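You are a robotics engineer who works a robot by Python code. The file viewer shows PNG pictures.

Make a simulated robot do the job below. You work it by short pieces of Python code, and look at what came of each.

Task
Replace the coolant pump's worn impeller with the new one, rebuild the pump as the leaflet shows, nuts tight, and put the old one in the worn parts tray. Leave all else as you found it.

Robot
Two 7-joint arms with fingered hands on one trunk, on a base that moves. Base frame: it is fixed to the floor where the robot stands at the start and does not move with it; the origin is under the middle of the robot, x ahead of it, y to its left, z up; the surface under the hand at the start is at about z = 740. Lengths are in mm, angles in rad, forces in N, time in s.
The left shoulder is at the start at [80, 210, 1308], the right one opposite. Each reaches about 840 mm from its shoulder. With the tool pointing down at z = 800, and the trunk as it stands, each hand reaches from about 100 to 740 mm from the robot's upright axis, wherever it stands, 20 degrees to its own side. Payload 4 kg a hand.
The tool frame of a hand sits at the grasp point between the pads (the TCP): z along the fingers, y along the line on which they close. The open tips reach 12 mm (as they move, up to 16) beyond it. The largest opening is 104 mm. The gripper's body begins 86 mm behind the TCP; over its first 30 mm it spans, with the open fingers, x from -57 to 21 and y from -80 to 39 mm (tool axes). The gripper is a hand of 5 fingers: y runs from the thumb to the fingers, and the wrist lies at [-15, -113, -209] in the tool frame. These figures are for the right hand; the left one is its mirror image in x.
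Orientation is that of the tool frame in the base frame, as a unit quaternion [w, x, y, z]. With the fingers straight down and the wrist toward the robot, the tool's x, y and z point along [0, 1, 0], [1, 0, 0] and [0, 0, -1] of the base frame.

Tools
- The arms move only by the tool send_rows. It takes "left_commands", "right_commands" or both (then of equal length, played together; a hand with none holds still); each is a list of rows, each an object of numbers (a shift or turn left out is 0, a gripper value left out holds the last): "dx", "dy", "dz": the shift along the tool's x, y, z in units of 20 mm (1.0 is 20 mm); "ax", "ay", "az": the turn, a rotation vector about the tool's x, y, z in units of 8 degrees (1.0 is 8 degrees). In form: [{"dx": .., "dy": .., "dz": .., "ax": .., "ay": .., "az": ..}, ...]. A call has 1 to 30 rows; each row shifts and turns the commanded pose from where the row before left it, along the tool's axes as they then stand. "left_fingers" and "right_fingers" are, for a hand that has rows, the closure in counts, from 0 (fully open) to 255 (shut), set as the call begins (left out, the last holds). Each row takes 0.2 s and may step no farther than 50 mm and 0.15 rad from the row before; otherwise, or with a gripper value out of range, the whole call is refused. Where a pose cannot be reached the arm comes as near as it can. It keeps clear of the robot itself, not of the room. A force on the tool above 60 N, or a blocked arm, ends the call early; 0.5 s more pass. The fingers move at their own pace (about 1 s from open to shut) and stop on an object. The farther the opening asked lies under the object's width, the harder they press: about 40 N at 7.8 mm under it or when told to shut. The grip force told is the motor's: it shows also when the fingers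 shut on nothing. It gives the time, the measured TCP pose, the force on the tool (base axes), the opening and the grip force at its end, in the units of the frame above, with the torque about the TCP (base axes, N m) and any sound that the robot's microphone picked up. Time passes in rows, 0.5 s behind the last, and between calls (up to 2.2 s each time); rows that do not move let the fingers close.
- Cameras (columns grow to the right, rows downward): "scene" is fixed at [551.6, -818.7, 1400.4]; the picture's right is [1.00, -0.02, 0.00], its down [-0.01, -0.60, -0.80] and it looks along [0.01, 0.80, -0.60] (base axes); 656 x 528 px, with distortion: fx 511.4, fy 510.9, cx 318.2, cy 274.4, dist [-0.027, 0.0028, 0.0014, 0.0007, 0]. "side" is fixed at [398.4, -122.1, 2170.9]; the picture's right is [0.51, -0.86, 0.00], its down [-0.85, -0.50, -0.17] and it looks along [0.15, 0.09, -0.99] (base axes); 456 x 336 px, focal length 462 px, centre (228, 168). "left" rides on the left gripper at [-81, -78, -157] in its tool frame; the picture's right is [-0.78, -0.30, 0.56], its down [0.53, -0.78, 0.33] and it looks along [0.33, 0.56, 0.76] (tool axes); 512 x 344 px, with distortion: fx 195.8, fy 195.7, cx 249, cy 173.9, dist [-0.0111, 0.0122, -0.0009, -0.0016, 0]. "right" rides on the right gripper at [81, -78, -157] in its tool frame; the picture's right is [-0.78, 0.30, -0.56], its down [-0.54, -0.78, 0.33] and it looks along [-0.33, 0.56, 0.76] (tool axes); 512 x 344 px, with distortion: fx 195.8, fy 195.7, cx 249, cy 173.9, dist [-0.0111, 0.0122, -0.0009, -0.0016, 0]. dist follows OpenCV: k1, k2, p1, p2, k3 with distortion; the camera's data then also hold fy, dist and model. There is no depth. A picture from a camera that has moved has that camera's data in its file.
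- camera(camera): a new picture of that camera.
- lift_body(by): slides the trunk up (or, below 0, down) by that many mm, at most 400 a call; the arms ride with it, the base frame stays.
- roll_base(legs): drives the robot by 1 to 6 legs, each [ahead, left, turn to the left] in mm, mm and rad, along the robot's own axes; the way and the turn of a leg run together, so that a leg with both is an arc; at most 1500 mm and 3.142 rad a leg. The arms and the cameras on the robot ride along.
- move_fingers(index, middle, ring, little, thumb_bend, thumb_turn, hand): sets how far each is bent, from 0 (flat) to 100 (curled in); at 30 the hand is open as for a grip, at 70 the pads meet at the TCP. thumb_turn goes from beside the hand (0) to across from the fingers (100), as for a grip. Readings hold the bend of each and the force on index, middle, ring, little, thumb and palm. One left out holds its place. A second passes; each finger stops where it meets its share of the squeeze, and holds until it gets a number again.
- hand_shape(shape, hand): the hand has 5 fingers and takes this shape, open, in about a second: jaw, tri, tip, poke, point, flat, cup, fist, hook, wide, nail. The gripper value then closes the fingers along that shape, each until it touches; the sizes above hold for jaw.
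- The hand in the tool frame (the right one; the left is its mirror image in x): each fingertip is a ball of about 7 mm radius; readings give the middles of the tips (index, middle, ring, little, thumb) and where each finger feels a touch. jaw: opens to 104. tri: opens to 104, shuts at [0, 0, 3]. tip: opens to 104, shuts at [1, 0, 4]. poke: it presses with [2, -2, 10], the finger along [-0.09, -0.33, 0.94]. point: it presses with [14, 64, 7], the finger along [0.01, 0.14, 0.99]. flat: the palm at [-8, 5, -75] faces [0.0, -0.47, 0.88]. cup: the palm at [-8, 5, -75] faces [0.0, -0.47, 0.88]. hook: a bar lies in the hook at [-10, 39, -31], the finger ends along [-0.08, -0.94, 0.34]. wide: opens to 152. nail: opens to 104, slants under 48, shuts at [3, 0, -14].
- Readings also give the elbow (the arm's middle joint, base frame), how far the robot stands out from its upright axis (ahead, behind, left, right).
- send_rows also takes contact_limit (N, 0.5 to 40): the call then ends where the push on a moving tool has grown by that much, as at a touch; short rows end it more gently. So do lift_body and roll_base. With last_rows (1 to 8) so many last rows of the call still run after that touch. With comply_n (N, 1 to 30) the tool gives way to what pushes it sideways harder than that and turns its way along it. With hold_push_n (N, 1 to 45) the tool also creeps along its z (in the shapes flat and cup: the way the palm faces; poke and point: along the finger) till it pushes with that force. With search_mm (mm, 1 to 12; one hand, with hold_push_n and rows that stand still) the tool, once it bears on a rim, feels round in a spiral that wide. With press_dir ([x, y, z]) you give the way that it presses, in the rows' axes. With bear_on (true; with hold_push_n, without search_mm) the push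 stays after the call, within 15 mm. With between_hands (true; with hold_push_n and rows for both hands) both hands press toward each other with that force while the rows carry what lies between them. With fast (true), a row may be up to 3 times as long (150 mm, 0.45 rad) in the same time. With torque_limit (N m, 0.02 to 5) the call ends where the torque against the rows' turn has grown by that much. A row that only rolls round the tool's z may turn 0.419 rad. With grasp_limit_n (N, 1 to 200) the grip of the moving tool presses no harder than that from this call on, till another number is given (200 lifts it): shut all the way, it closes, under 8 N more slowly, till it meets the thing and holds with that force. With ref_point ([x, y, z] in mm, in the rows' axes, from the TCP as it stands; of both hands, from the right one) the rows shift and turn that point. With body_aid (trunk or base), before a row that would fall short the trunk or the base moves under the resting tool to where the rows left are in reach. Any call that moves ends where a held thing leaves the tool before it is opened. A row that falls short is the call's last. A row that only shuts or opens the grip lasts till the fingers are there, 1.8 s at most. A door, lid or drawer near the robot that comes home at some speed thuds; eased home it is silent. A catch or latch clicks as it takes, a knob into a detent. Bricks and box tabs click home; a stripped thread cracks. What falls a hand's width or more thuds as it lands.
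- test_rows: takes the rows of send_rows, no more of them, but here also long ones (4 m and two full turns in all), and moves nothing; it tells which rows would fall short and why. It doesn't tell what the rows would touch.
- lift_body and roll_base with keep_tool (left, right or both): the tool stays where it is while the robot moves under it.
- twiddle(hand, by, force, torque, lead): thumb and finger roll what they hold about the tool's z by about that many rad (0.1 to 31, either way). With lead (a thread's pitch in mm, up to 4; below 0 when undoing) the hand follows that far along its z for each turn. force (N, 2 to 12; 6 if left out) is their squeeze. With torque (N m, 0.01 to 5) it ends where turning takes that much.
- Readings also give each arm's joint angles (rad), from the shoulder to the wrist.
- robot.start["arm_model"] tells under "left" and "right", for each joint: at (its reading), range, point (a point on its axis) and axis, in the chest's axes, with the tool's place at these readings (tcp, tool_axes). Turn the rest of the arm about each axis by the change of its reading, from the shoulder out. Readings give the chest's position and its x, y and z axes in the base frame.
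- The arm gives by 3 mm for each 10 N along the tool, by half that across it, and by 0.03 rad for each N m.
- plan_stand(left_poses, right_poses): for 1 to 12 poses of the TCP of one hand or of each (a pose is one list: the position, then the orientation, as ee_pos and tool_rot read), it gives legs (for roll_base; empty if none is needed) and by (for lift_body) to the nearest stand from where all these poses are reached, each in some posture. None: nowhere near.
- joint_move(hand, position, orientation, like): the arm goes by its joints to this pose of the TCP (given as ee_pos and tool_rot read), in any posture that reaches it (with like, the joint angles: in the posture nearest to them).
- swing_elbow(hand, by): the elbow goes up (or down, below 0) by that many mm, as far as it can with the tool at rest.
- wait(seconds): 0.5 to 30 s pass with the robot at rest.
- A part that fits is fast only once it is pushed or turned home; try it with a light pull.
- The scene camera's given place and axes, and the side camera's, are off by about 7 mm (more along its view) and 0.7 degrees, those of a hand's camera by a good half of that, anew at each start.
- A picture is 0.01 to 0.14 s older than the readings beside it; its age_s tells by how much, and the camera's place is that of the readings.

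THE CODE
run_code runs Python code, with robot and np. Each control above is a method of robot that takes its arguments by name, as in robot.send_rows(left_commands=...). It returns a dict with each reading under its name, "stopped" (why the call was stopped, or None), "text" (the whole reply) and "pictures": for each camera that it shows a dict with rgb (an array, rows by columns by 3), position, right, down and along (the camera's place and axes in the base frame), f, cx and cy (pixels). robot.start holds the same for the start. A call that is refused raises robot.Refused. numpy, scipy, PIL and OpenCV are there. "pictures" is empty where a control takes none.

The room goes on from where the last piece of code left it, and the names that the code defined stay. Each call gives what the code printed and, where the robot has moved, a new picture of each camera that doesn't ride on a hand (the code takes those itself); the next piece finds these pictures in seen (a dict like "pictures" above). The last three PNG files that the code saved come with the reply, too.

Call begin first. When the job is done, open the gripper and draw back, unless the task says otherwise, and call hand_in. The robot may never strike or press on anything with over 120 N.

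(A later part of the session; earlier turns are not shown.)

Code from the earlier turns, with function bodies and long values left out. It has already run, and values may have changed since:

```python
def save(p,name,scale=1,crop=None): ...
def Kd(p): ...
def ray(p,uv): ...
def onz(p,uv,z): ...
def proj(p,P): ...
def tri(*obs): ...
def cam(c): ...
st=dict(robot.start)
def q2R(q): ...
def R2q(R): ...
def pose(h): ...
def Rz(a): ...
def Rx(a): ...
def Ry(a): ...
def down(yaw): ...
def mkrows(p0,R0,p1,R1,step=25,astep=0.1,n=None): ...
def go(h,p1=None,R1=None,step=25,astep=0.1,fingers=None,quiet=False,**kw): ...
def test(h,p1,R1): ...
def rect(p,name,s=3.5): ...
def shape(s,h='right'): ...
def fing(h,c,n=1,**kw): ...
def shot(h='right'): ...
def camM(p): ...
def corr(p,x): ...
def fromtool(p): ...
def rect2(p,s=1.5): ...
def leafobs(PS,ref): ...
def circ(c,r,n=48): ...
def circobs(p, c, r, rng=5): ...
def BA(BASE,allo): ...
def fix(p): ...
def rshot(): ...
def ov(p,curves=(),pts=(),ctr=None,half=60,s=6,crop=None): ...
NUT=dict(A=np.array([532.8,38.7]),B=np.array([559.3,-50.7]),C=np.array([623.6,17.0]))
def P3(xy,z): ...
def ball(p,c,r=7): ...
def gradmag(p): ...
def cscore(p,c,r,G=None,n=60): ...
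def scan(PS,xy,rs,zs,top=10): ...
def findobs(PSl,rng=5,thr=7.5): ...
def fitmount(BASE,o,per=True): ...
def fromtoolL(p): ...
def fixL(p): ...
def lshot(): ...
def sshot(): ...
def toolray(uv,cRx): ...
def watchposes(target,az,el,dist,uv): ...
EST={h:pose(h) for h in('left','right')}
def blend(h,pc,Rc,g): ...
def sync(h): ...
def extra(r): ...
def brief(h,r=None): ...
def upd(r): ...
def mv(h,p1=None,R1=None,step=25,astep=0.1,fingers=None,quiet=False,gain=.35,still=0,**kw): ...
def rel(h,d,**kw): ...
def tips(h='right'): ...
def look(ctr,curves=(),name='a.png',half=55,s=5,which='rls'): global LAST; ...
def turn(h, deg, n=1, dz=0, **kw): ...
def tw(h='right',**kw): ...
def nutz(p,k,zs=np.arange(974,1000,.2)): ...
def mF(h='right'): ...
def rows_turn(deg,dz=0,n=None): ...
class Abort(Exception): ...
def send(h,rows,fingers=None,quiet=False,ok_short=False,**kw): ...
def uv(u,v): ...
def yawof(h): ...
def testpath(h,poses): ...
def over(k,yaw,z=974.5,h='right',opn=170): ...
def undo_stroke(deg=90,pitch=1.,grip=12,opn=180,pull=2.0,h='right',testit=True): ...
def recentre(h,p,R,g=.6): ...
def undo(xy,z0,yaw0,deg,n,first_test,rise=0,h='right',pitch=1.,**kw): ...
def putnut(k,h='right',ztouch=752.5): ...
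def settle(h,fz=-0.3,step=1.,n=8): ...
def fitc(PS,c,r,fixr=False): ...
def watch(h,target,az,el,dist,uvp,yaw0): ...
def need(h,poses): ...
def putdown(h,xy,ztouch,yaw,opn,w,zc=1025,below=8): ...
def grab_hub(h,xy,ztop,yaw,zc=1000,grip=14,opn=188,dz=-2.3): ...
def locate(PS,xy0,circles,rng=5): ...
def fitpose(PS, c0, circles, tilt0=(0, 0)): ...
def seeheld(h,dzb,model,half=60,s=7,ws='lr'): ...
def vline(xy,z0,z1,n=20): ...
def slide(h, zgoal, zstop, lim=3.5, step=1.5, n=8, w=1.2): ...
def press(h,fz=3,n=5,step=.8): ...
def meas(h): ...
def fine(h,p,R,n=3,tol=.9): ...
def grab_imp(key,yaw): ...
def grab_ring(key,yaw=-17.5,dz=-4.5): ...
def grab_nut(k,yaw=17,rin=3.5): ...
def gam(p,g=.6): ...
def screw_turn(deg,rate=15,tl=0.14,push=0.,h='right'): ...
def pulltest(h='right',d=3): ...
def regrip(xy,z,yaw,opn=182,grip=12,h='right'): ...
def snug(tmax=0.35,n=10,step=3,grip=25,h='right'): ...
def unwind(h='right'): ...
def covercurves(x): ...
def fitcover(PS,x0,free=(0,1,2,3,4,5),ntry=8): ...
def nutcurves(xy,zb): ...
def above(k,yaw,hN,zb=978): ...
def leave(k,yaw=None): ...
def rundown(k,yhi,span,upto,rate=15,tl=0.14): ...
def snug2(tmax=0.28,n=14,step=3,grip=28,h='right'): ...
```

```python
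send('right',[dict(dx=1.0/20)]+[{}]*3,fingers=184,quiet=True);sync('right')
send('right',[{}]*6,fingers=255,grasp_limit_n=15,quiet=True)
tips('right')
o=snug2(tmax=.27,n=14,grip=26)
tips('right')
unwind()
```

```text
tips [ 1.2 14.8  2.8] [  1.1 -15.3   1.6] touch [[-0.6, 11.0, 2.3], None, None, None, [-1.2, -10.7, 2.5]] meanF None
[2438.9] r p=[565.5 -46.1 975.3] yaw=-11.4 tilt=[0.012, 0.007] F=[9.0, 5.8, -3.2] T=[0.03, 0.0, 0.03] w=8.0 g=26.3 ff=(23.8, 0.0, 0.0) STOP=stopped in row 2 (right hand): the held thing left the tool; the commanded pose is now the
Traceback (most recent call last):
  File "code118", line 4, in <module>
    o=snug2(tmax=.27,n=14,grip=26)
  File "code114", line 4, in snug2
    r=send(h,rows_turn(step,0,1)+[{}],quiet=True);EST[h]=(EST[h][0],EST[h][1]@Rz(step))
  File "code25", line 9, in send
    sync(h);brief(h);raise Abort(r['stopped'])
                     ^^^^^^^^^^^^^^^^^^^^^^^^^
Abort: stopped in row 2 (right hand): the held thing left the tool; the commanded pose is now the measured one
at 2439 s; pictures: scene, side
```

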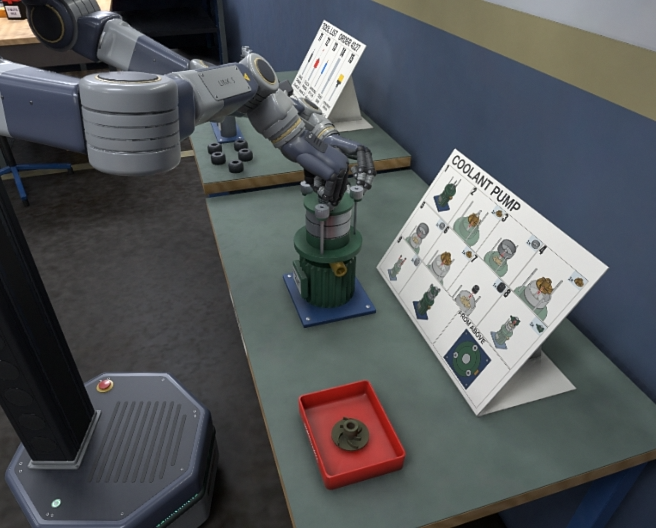

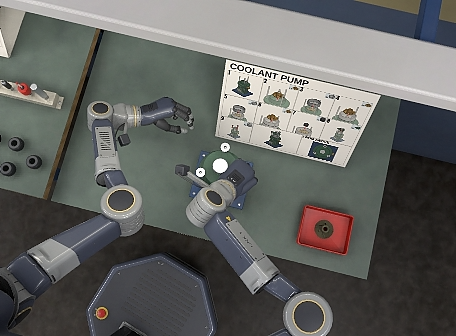

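```python
tips('right');print(st.get('right_tips'))
print({k:v for k,v in st.items() if k.startswith('right')})
look(P3(NUT['B'],968),nutcurves(NUT['B'],962),'a.png',half=55,s=7,which='rl')
```

```text
tips [1.9 6.7 2.2] [11.4  7.5 -5.2] touch [[3.6, 5.7, -0.8], None, None, None, None] meanF None
None
{'right_ee_pos': [565.5, -46.1, 975.3], 'right_tool_rot': [0.001, 0.774, 0.633, 0.007], 'right_wrist_force': [9.0, 5.8, -3.2], 'right_torque': [0.03, 0.0, 0.03], 'right_width': 8.0, 'right_grip_force': 26.3, 'right_shape': 'tip', 'right_bend': [71.0, 100.0, 100.0, 100.0, 75.0, 98.0], 'right_finger forces': [23.8, 0.0, 0.0, 0.0, 0.0, 0.1], 'right_fingertips': [[1.9, 6.7, 2.2], [-8.4, -2.6, -59.5], [-25.2, -4.1, -65.0], [-37.0, -5.1, -70.3], [11.4, 7.5, -5.2]], 'right_joint angles': [0.325, 1.543, -1.723, 1.532, 0.88, -1.344, 1.546], 'right_elbow': [359.8, -323.7, 1228.9], "right joints allow a turn about the tool's z of": [1.92, -2.793], 'right hand out of reach, approached as far as the arm can': 'row 8 (row 8: joint 4 at its end (1 is at the shoulder); short by 8.0 mm and 0.087 rad)', 'right_touch': [[3.6, 5.7, -0.8], None, None, None, None]}
at 2439 s; pictures: a.png
```

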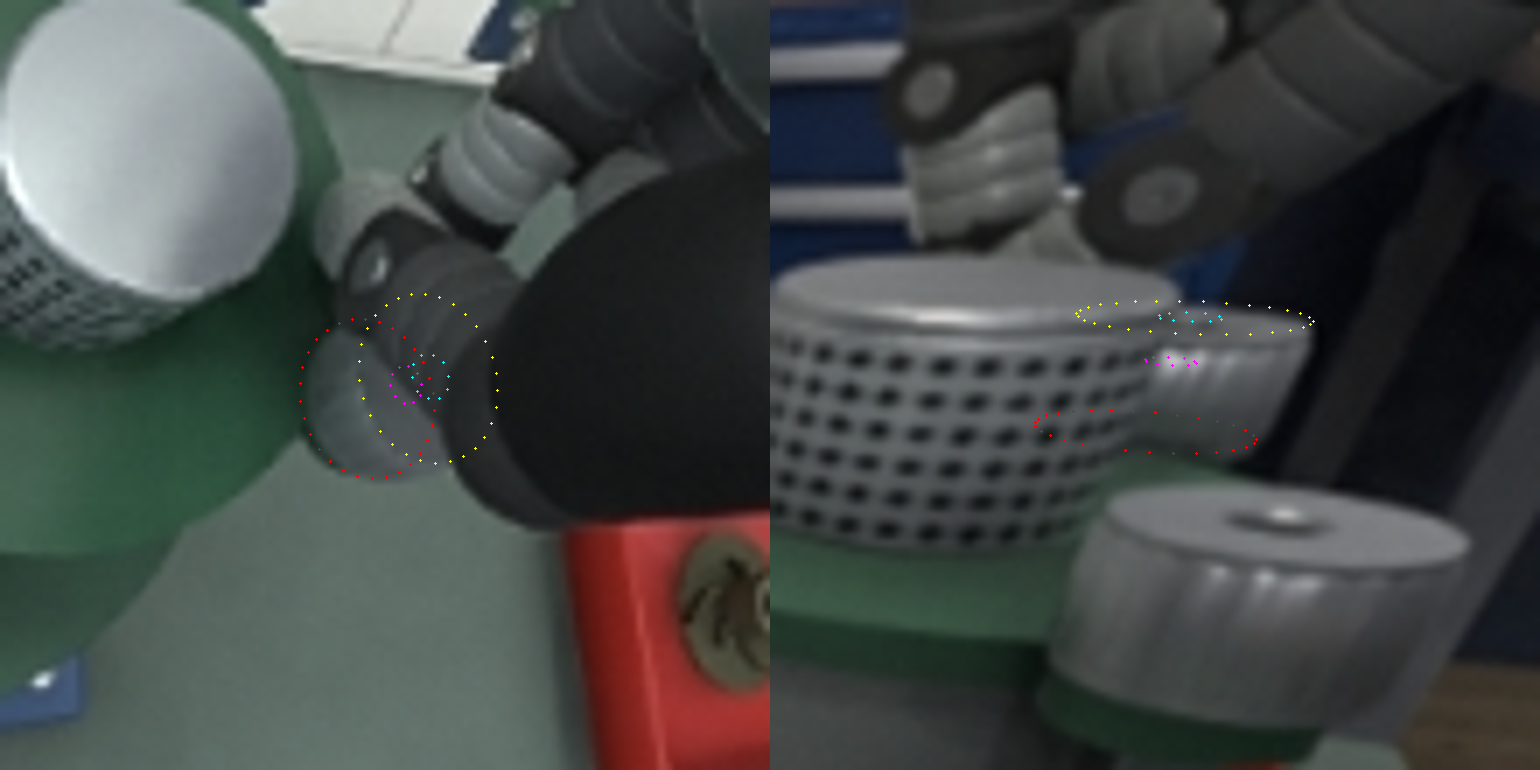

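```python
sync('right')
rel('right',[7,2,0],step=2,gain=0,still=2,quiet=True,contact_limit=15);tips('right');print(mF('right'))
rel('right',[0,0,30],step=3,gain=0,still=2,quiet=True,contact_limit=8);tips('right');print(mF('right'))
if meas('right')[0][2]>1000:
    send('right',[{}]*5,fingers=175,quiet=True);tips('right')
look(P3(NUT['B'],968),nutcurves(NUT['B'],962),'a.png',half=55,s=7,which='rl')
```

```text
tips [3.  5.  4.3] [11.2  3.8 -0.8] touch None meanF None
[ 1.2   0.48 -0.17]
   tips [2.  3.8 1.8] [11.2  3.8 -0.8] touch None meanF None
[-0.18 -0.42 -0.2 ]
   tips [-0.3 24.   3.9] [  0.8 -24.9   3.4] touch None meanF None
at 2446 s; pictures: scene, side, a.png
```

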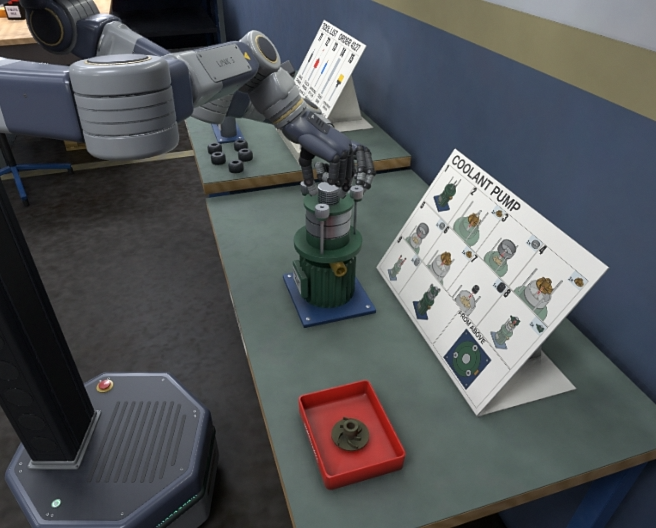

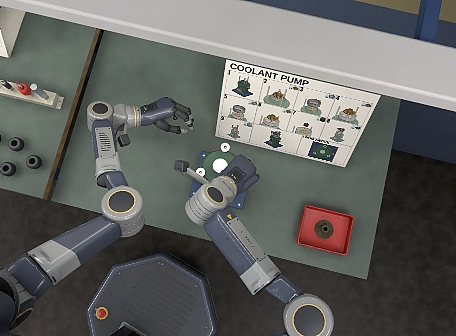

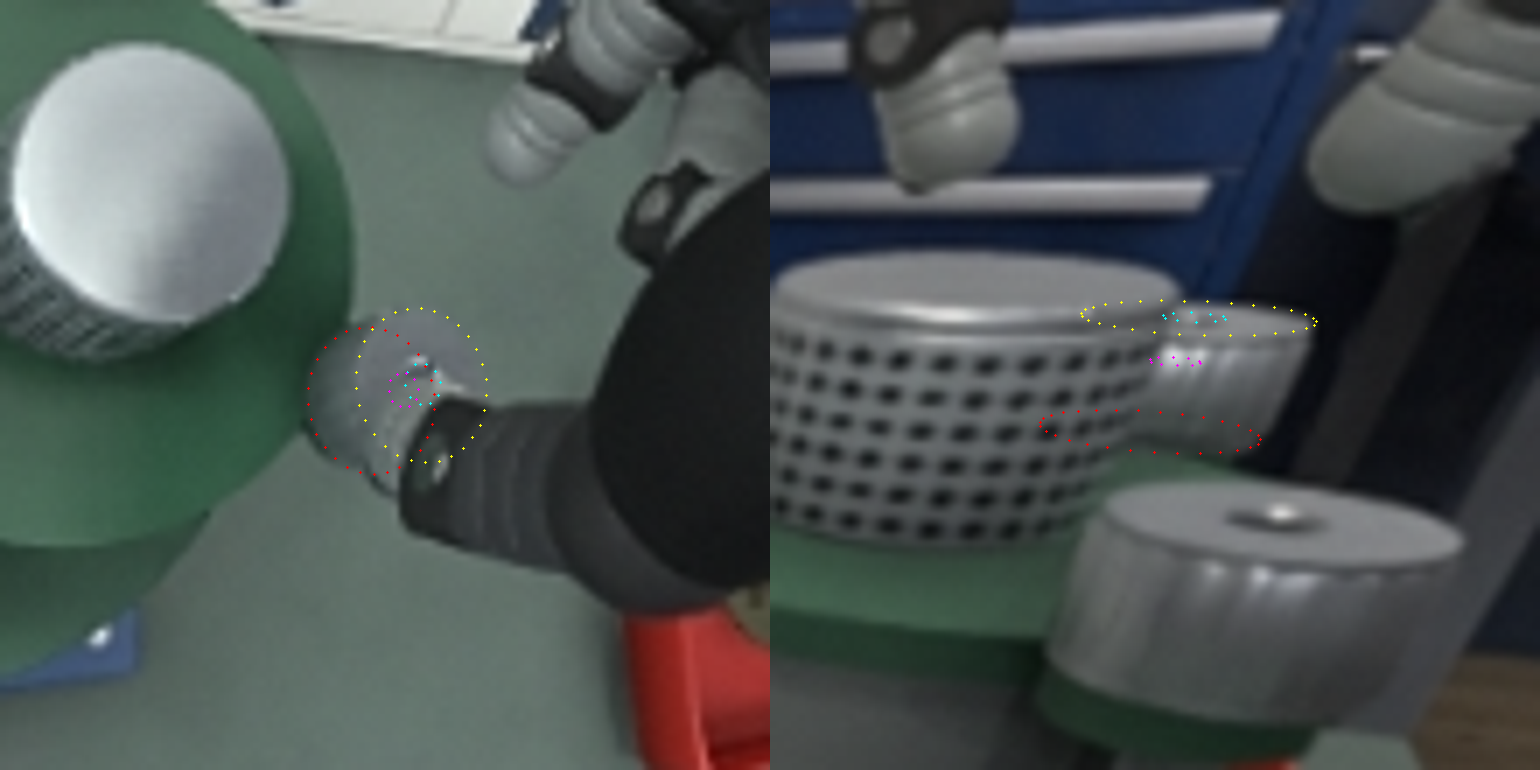

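```python
mv('right',P3(NUT['B'],1040),down(10),quiet=True)
shape('tri')
send('right',[{}]*5,fingers=165,quiet=True);tips('right');print(st['right_fingertips'])
over('B',10,z=975.5,opn=165)
fine('right',P3(NUT['B'],975.3),down(10))
send('right',[{}]*7,fingers=255,grasp_limit_n=15,quiet=True)
tips('right');print(st['right_fingertips'])
look(P3(NUT['B'],968),nutcurves(NUT['B'],962),'a.png',half=55,s=7,which='rl')
```

```text
tips [ 8.1 24.6  4.8] [  0.4 -25.9   2.6] touch None meanF None
[[8.1, 24.6, 4.8], [-9.4, 24.8, 3.5], [-24.8, -7.6, -55.7], [-35.4, -8.2, -61.7], [0.4, -25.9, 2.6]]
[2453.7] r p=[559.7 -50.3 975.1] yaw=10.0 tilt=[0.0, -0.006] F=[-0.1, 0.6, 0.4] T=[0.02, 0.02, 0.0] w=36.5 g=0.1 ff=(0.0, 0.1, 0.0)
  fine err [-0.3   0.62  0.44]
   tips [ 9.  13.1  4. ] [  1.1 -16.7   2.8] touch [[6.8, 8.0, 3.7], [-7.9, 8.8, 3.2], None, None, [-1.3, -11.8, 3.0]] meanF None
[[9.0, 13.1, 4.0], [-9.6, 13.4, 4.6], [-23.9, -6.1, -63.8], [-36.0, -5.6, -69.1], [1.1, -16.7, 2.8]]
at 2456 s; pictures: scene, side, a.png
```

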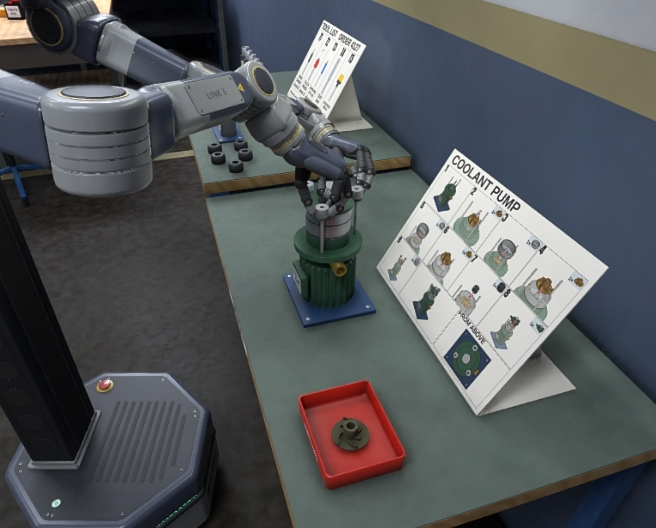

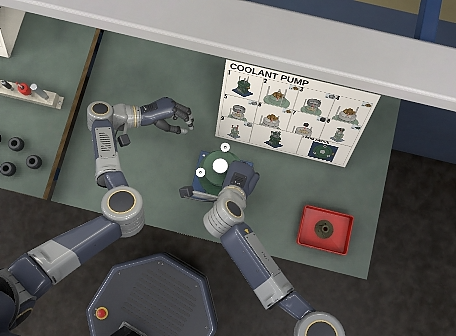

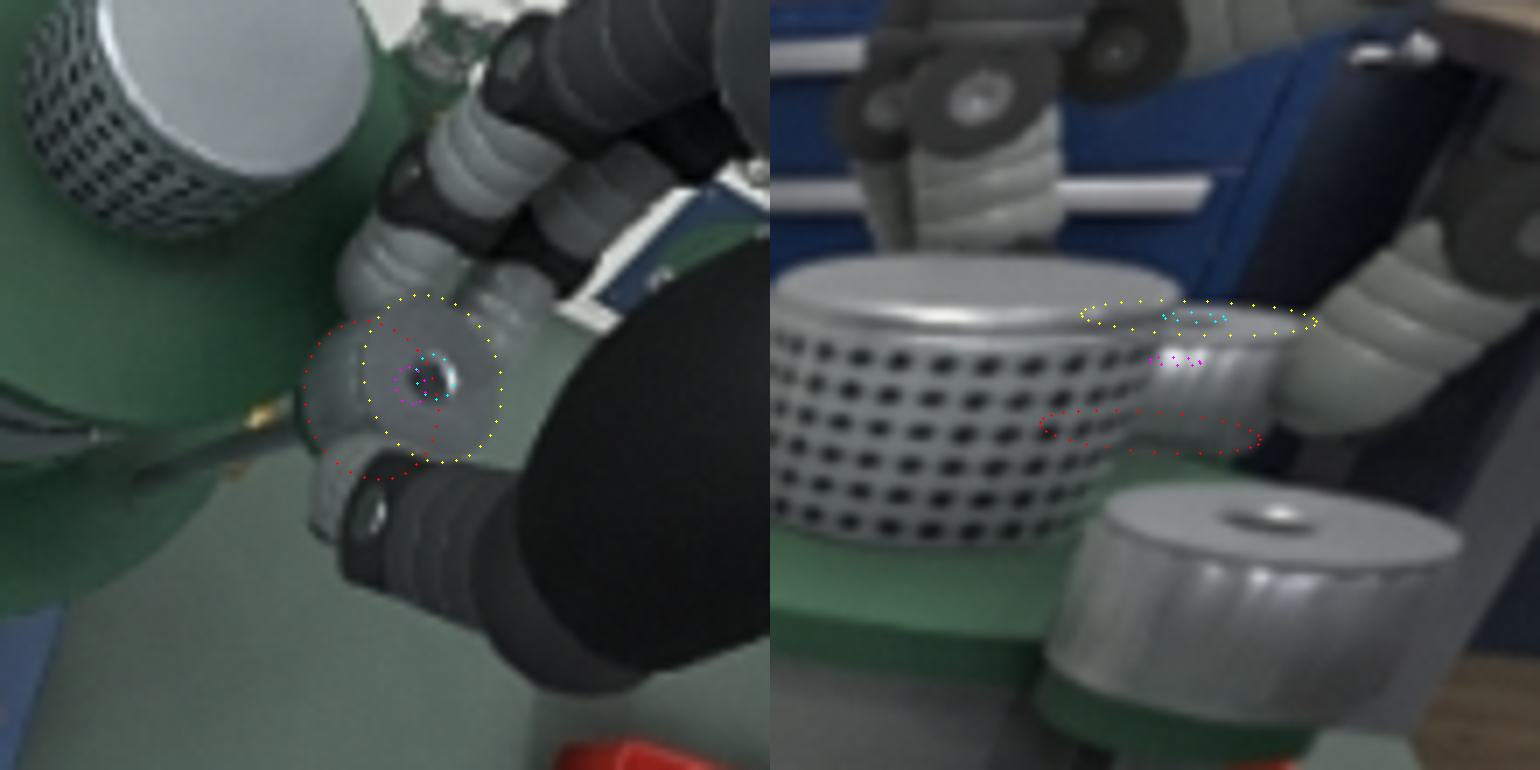

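```python
def snug3(tmax=0.3,n=14,step=3,grip=24,h='right'):
    send(h,[{}]*6,fingers=255,grasp_limit_n=grip,quiet=True);out=[(0,st[h+'_torque'][2])]
    for i in range(n):
        r=send(h,rows_turn(step,0,1)+[{}]*3,quiet=True);EST[h]=(EST[h][0],EST[h][1]@Rz(step))
        th=st[h+'_fingertips'][4]
        out.append(((i+1)*step,st[h+'_torque'][2],th[0]))
        if (out[-1][1]+out[-2][1])/2>=tmax or out[-1][1]>tmax+.05:break
        if abs(th[0])>5 or th[1]>-11: print('thumb sliding');break
    print('  snug',out,'F',st[h+'_wrist_force'],'g',st[h+'_grip_force']);return out
o=snug3()
tips('right')
unwind()
```

```text
snug [(0, -0.04), (3, 0.01, 0.0), (6, 0.03, -0.9), (9, 0.06, 0.7), (12, 0.09, -1.7), (15, 0.08, 2.6), (18, 0.15, 0.3), (21, 0.06, 0.5), (24, 0.08, -0.7), (27, 0.07, -1.0), (30, 0.15, -1.9), (33, 0.17, -3.3), (36, 0.19, -3.3), (39, 0.26, -3.3), (42, 0.16, 0.2)] F [-5.2, -7.6, 0.4] g 23.5
   tips [ 8.9 13.7  4.6] [  0.2 -15.2   2.1] touch [[7.1, 9.5, 4.0], [-5.3, 5.7, 3.2], None, None, [1.3, -10.9, 2.6]] meanF None
  unwind [-0.1]
at 2472 s; pictures: scene, side
```

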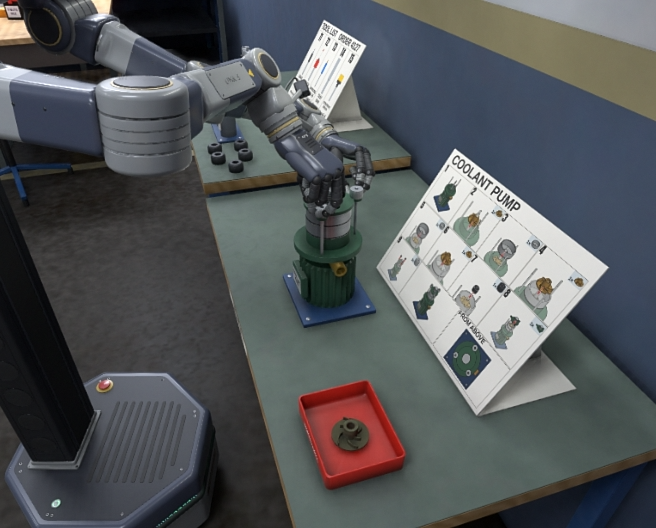

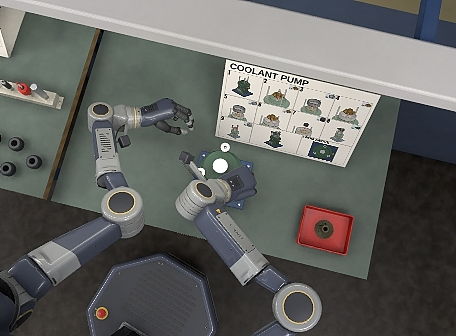

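```python
send('right',[{}]*5,quiet=True);tips('right');print(st['right_fingertips'],st['right_bend'])
send('right',[{}]*6,fingers=170,quiet=True);tips('right');print(mF('right'))
sync('right')
print(meas('right')[0])
look(P3(NUT['B'],968),nutcurves(NUT['B'],962),'a.png',half=40,s=10,which='rl')
```

```text
tips [ 7.  15.1  4.1] [  1.  -15.3   1.9] touch [[6.5, 10.3, 3.6], [-3.6, 4.7, 2.4], None, None, [2.9, -10.8, 1.5]] meanF None
[[7.0, 15.1, 4.1], [-9.9, 5.5, 1.9], [-25.0, -3.4, -66.4], [-37.7, -4.6, -71.0], [1.0, -15.3, 1.9]] [64.0, 71.0, 100.0, 100.0, 63.0, 100.0]
   tips [ 8.3 23.9  3.9] [  0.  -24.9   2.7] touch None meanF None
[-0.68 -0.98 -0.16]
[556.1  -57.37 975.03]
at 2477 s; pictures: scene, side, a.png
```

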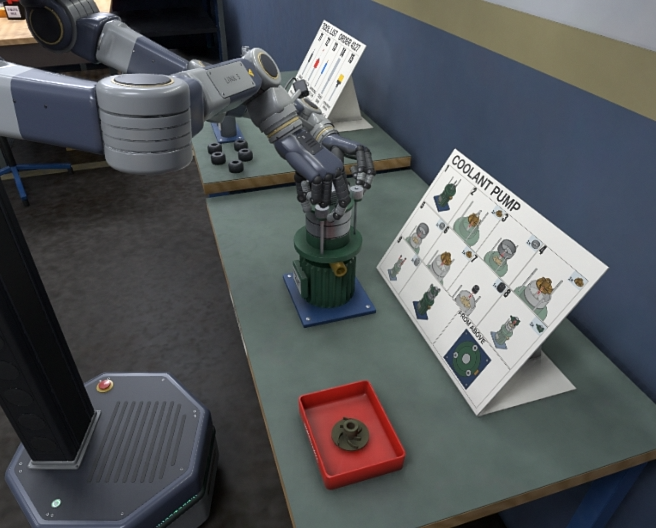

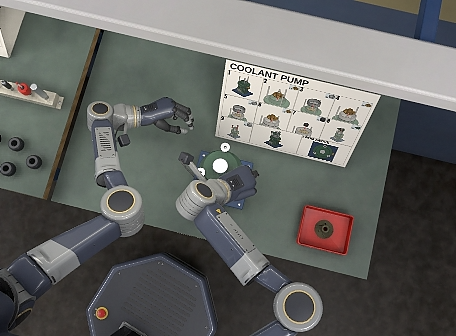

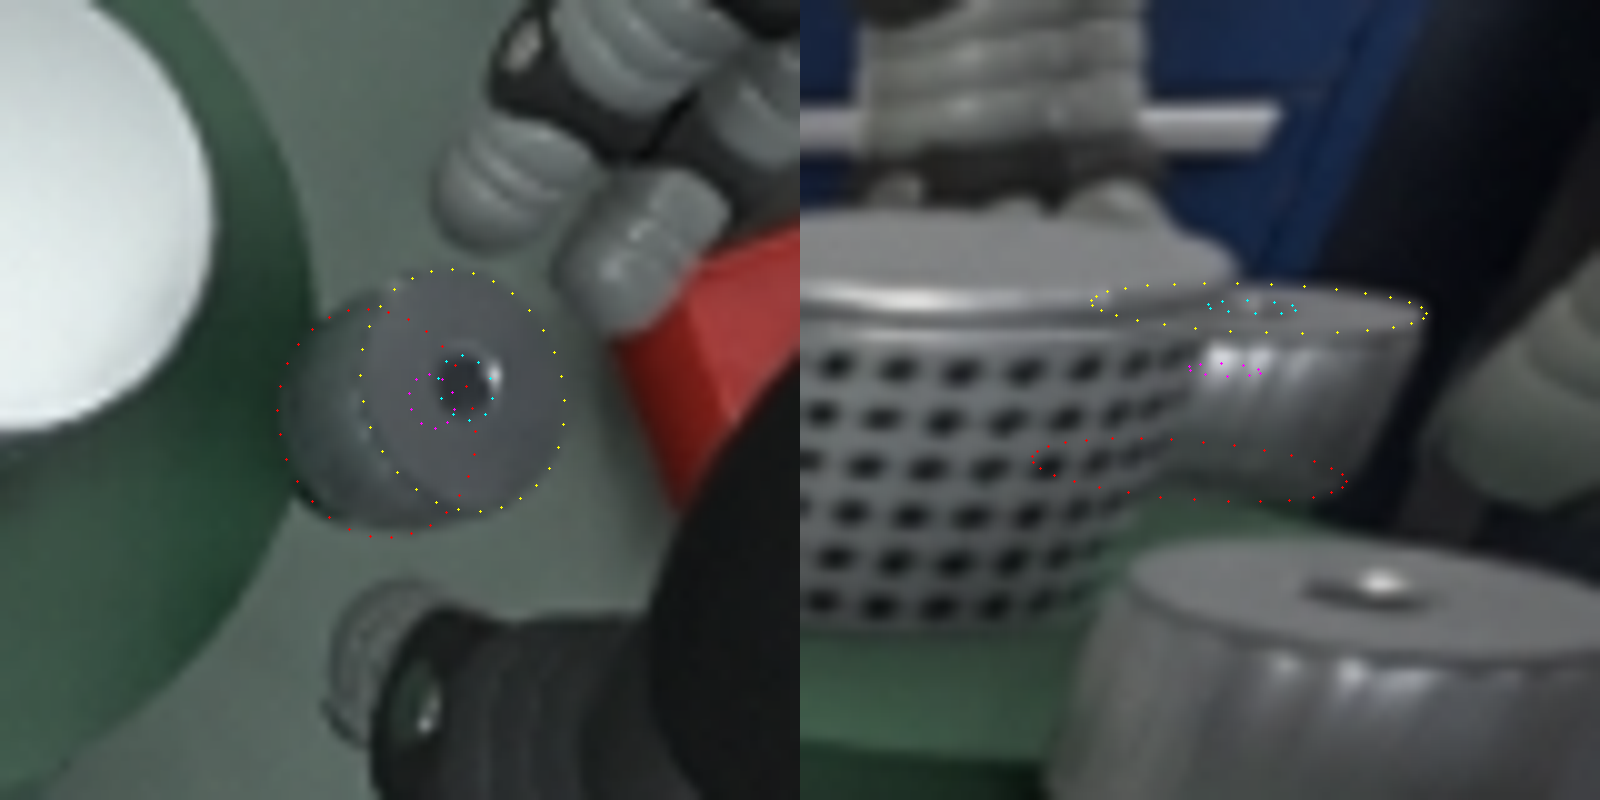

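```python
mv('right',P3(NUT['B'],980),step=2,quiet=True,contact_limit=6)
mv('right',P3(NUT['B'],1040),down(10),quiet=True)
shape('tip')
send('right',[{}]*5,fingers=178,quiet=True)
def lcrop(k,n=4):
    ims=[];
    for i in range(n):
        p=lshot();ims.append(p['rgb'].astype(float))
    p=dict(p);p['rgb']=np.mean(ims,0).astype(np.uint8)
    return ov(p,[],ctr=P3(NUT[k],970),half=28,s=12)
over('B',15,z=975.5,opn=178)
fine('right',P3(NUT['B'],975.3),down(15))
before=lcrop('B')
regrip(NUT['B'],975.3,15,grip=18)
tips('right');print(meas('right')[0])
r=send('right',rows_turn(33,0,11)+[{}],quiet=True,torque_limit=0.24);sync('right')
print(r['stopped']);tips('right')
send('right',[{}]*4,fingers=178,quiet=True);sync('right')
recentre('right',P3(NUT['B'],975.3),down(yawof('right')))
mv('right',P3(NUT['B'],975.3),down(15),quiet=True)
after=lcrop('B')
save(np.hstack([before,after]),'a.png')
```

```text
[2487.4] r p=[560.1 -49.2 975.1] yaw=14.9 tilt=[0.004, -0.001] F=[-0.4, -0.3, -0.2] T=[-0.04, -0.02, 0.03] w=29.6 g=0.1 ff=(0.0, 0.0, 0.0)
  fine err [1.44 1.4  0.71]
   tips [ 4.3 -4.2 -0.9] [-1.1 -8.3  1.3] touch [[0.0, -2.2, 2.1], None, None, None, [-0.6, -4.6, 2.4]] meanF None
[551.89 -42.44 975.78]
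None
   tips [ 3.7 -6.1 -1. ] [-3.7 -7.9  1.1] touch [None, None, None, None, [-1.9, -4.5, 2.8]] meanF None
at 2503 s; pictures: scene, side, a.png
```

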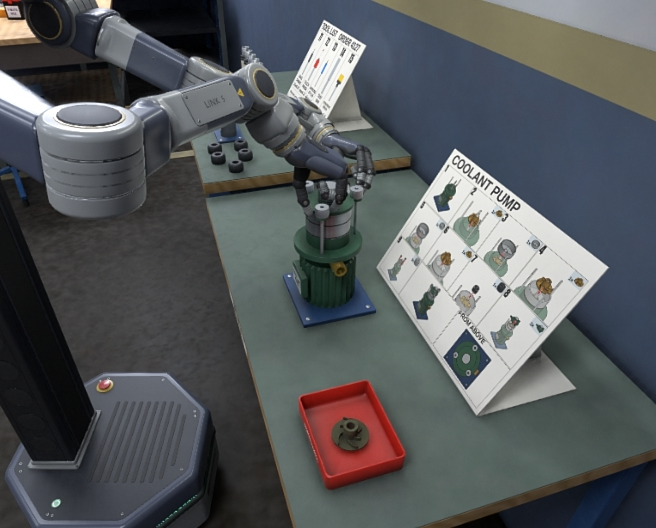

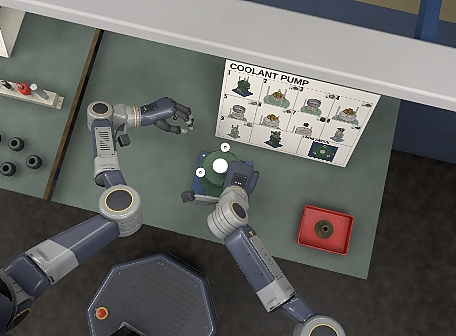

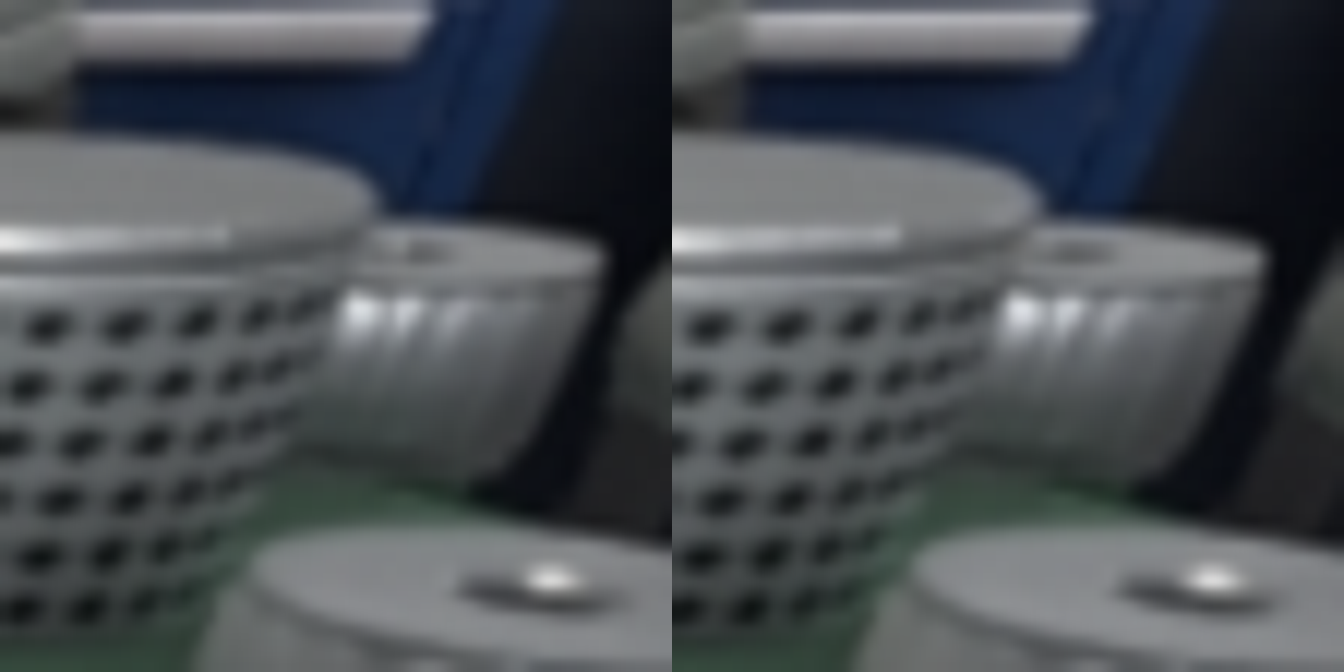

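```python
def centre(k,z,yaw):
    for i in range(6):
        pm,Rm=meas('right'); e=P3(NUT[k],z)-pm
        if abs(e@Rm[:,0])<.5 and np.linalg.norm(e)<1.3: break
        sync('right');rel('right',e*.7,gain=0,quiet=True,still=2,step=2)
    print('  err',e)
def check(k,yaw):
    over(k,yaw,z=975.3,opn=182)
    centre(k,975.,yaw)
    b=lcrop(k)
    send('right',[{}]*6,fingers=255,grasp_limit_n=12,quiet=True);tips('right')
    if st['right_width']<14: raise Abort('slipped')
    r=send('right',rows_turn(24,0,6)+[{}],quiet=True,torque_limit=0.2);sync('right')
    print(r['stopped']);tips('right')
    if st['right_width']<12: raise Abort('slipped')
    send('right',[{}]*4,fingers=180,quiet=True);sync('right')
    mv('right',P3(NUT[k],975.3),down(yaw),quiet=True)
    a=lcrop(k)
    leave(k)
    return np.hstack([b,a])
leave('B')
iA=check('A',50)
save(iA,'a.png')
```

```text
[2509.6] r p=[531.8  38.9 975.7] yaw=50.4 tilt=[-0.001, 0.003] F=[0.2, -0.1, 0.0] T=[0.0, 0.02, -0.01] w=27.9 g=0.1 ff=(0.0, 0.0, 0.0)
  err [ 0.09 -0.03 -0.02]
   tips [ 1.  15.3  3.8] [  0.8 -17.2   3.1] touch [[1.4, 10.1, 4.4], None, None, None, [1.3, -11.0, 2.9]] meanF None
stopped in row 7 (right hand): the torque grew by the amount asked; the commanded pose is now the measured one
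   tips [ 1.8 13.8  4. ] [ -4.  -17.3   2.4] touch [[1.4, 10.0, 4.1], None, None, None, [-1.7, -11.4, 1.7]] meanF None
at 2521 s; pictures: scene, side, a.png
```

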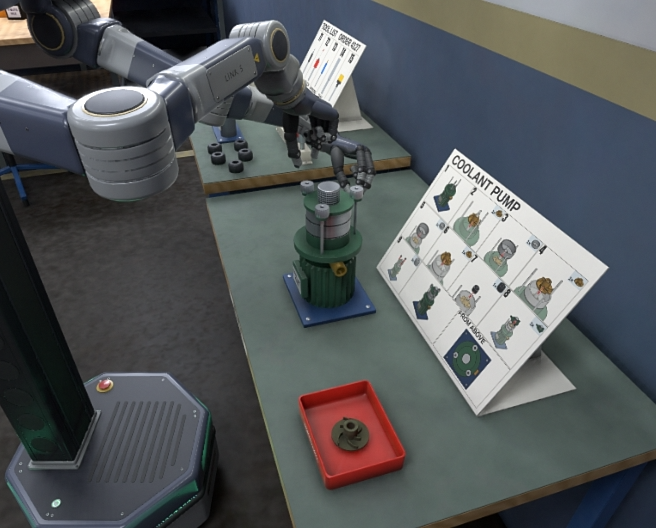

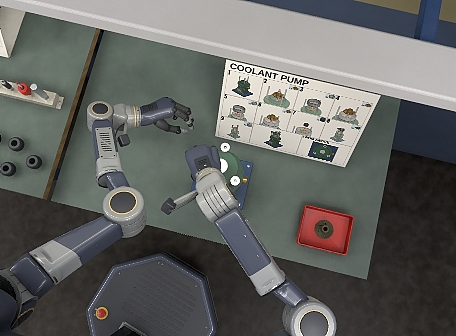

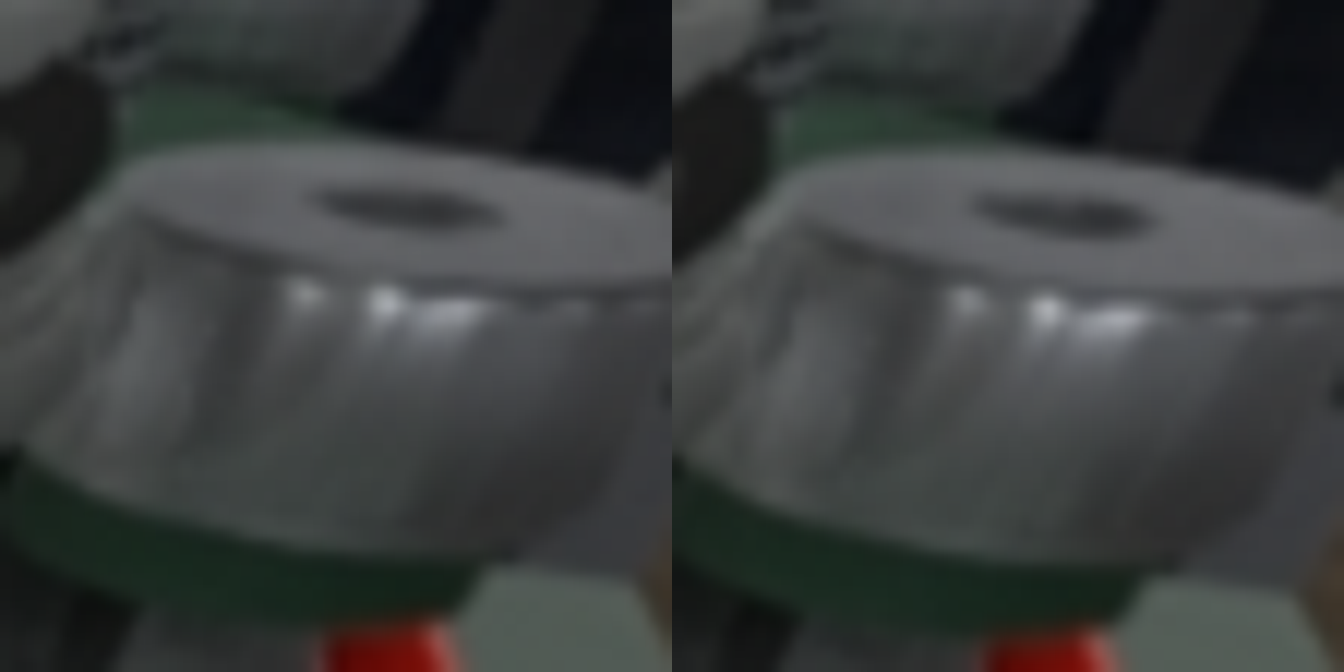

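```python
iC=check('C',88)
save(iC,'a.png')
iB=check('B',10)
save(iB,'b.png')
```

```text
[2525.5] r p=[624.   18.3 975.4] yaw=87.9 tilt=[0.0, 0.0] F=[0.2, -0.2, 0.7] T=[-0.03, 0.0, 0.04] w=30.3 g=0.0 ff=(0.0, 0.0, 0.1)
  err [0.08 0.56 0.39]
   tips [-0.4 16.6  3.5] [ -0.4 -18.3   2.8] touch [[-0.1, 11.4, 4.2], None, None, None, [0.4, -12.4, 3.3]] meanF None
None
   tips [ 0.9 15.2  4.1] [ -2.9 -16.7   2.1] touch [[0.4, 10.7, 4.4], None, None, None, [-2.2, -11.7, 1.8]] meanF None
[2544.5] r p=[560.5 -51.  975.9] yaw=10.4 tilt=[0.005, -0.004] F=[-0.3, -0.3, -0.8] T=[0.0, 0.01, 0.03] w=29.1 g=0.0 ff=(0.0, 0.0, 0.0)
  err [ 0.09 -0.04 -0.63]
   tips [-0.2 17.   3.4] [ -0.2 -18.    3.3] touch [[-1.0, 12.4, 3.5], None, None, None, [-0.8, -11.5, 3.5]] meanF None
None
   tips [ 0.9 15.5  3.9] [  0.1 -15.6   2.5] touch [[-0.2, 11.4, 4.0], None, None, None, [-0.9, -10.9, 2.6]] meanF None
at 2556 s; pictures: scene, side, a.png, b.png
```

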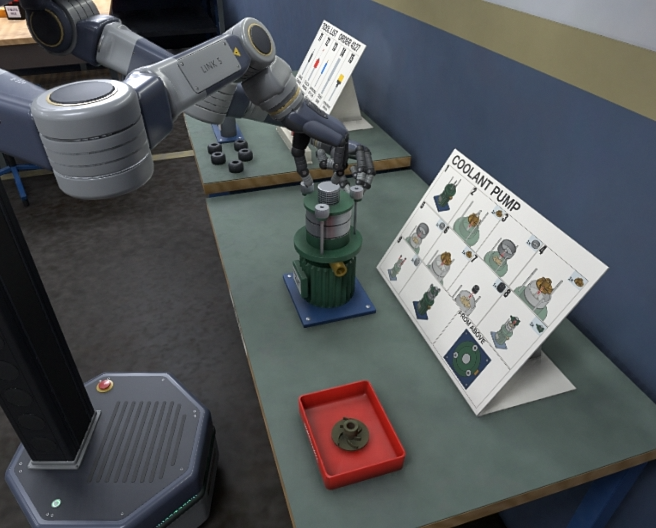

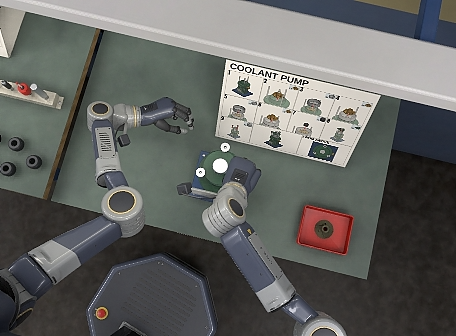

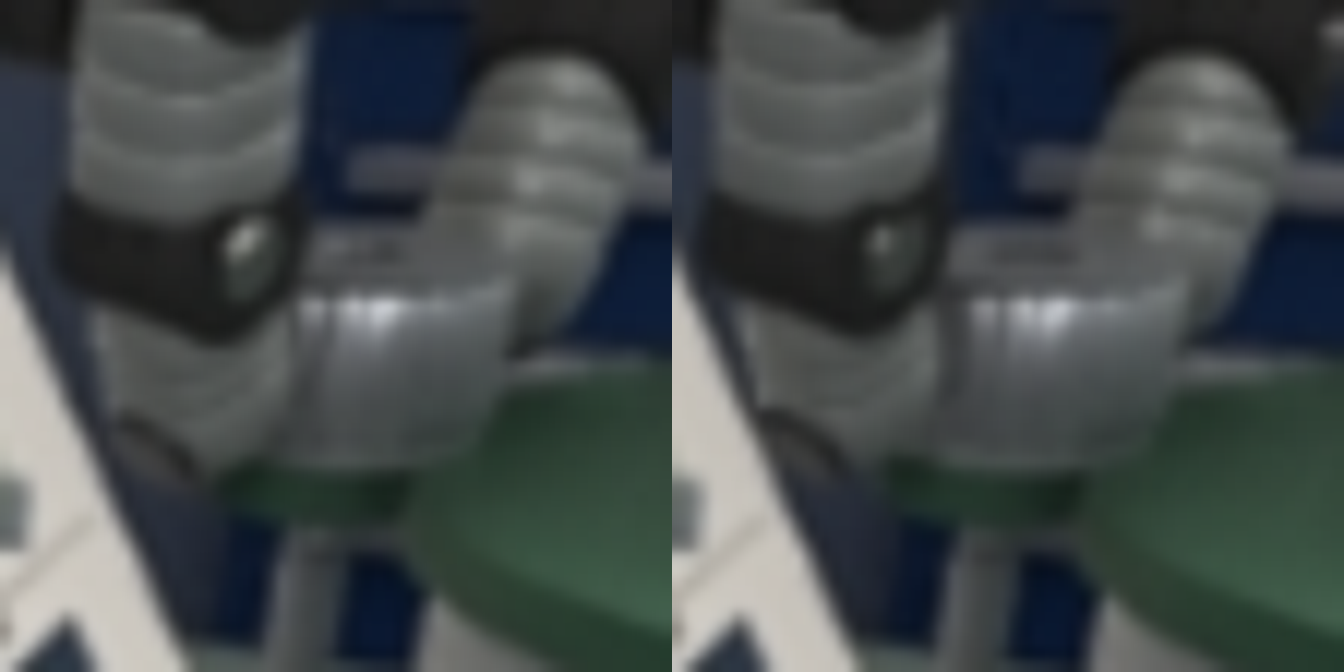

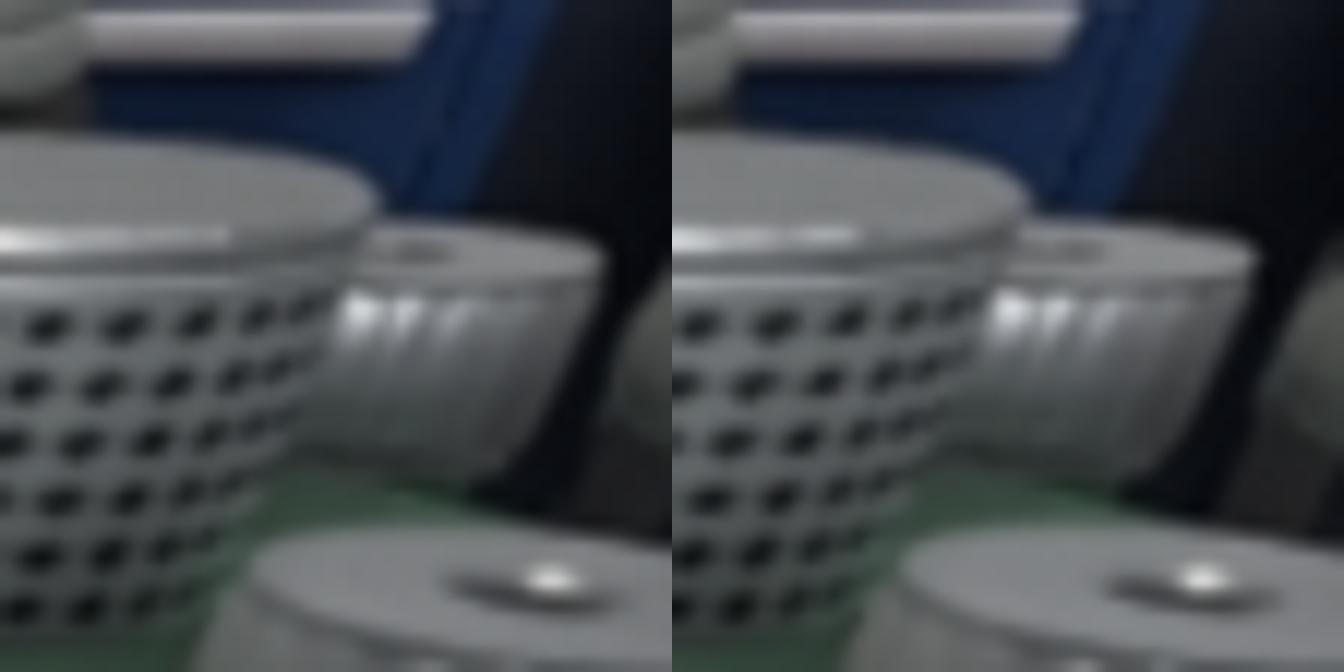

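```python
def curve(k,yaw,grip=16,tmax=.27,n=16,step=4,first=True):
    h='right'
    if first: over(k,yaw,z=975.3,opn=182)
    else: mv(h,P3(NUT[k],975.),down(yaw),quiet=True)
    centre(k,974.8,yaw)
    send(h,[{}]*6,fingers=255,grasp_limit_n=10,quiet=True)
    send(h,[{}]*3,fingers=255,grasp_limit_n=grip,quiet=True);tips(h)
    if st['right_width']<13: raise Abort('slipped')
    T=[]
    for i in range(n):
        send(h,rows_turn(step,0,1)+[{}],quiet=True)
        pm,Rm=meas(h);e=Rm.T@(pm-P3(NUT[k],975))
        th=st[h+'_fingertips'][4];ix=st[h+'_fingertips'][0];T.append(st[h+'_torque'][2])
        print(f"   yaw {st and np.degrees(np.arctan2(Rm[1,1],Rm[0,1])):.1f} T={T[-1]} off={e[:2].round(1)} thumb={th[:2]} index={ix[:2]} F={st[h+'_wrist_force']} w={st[h+'_width']}")
        if len(T)>1 and (T[-1]+T[-2])/2>=tmax: print('tight');break
        if abs(th[0])>5.5 or st[h+'_width']<12.5 or abs(e[0])>3.5: print('sliding');break
    send(h,[{}]*5,fingers=180,quiet=True);sync(h)
curve('B',20)
```

```text
[2558.4] r p=[558.8 -50.1 976.3] yaw=19.6 tilt=[-0.004, -0.002] F=[-0.3, -0.5, 0.2] T=[0.0, -0.02, -0.01] w=29.9 g=0.2 ff=(0.0, 0.0, 0.0)
  err [-0.71  0.06 -0.02]
   tips [ 0.5 10.3  6.9] [ -3.2 -14.2   3.3] touch [[1.2, 10.1, 6.0], None, None, None, [-3.5, -11.5, 2.8]] meanF None
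Traceback (most recent call last):
  File "code127", line 18, in <module>
    curve('B',20)
    ~~~~~^^^^^^^^
  File "code127", line 8, in curve
    if st['right_width']<13: raise Abort('slipped')
                             ^^^^^^^^^^^^^^^^^^^^^^
Abort: slipped
at 2564 s; pictures: scene, side
```

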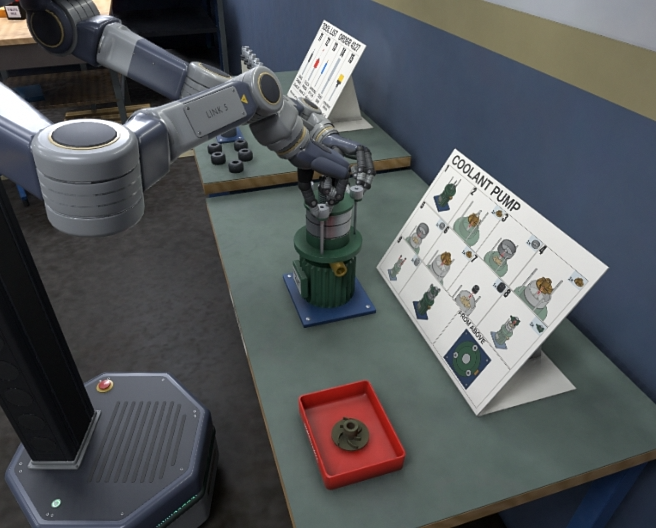

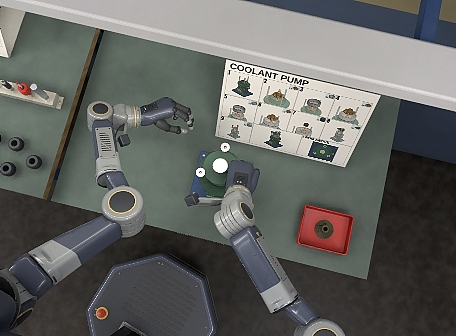

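```python
brief('right');print(meas('right')[0]-P3(NUT['B'],975),st['right_bend'])
look(P3(NUT['B'],968),nutcurves(NUT['B'],962),'a.png',half=40,s=10,which='rl')
send('right',[{}]*3,quiet=True);tips('right');print(meas('right')[0]-P3(NUT['B'],975),st['right_bend'],mF('right'))
```

```text
[2564.1] r p=[561.2 -50.8 976.1] yaw=20.1 tilt=[0.0, 0.0] F=[3.0, 0.1, 1.0] T=[0.01, 0.12, 0.03] w=1.3 g=16.0 ff=(17.8, 0.0, 16.7)
[ 1.35 -0.06  1.07] [64.0, 100.0, 100.0, 100.0, 67.0, 100.0]
   tips [ 0.5 10.3  6.9] [ -3.2 -14.2   3.3] touch None meanF None
[1.29 0.11 1.08] [64.0, 100.0, 100.0, 100.0, 67.0, 100.0] [3.02 0.04 2.69]
at 2566 s; pictures: scene, side, a.png
```

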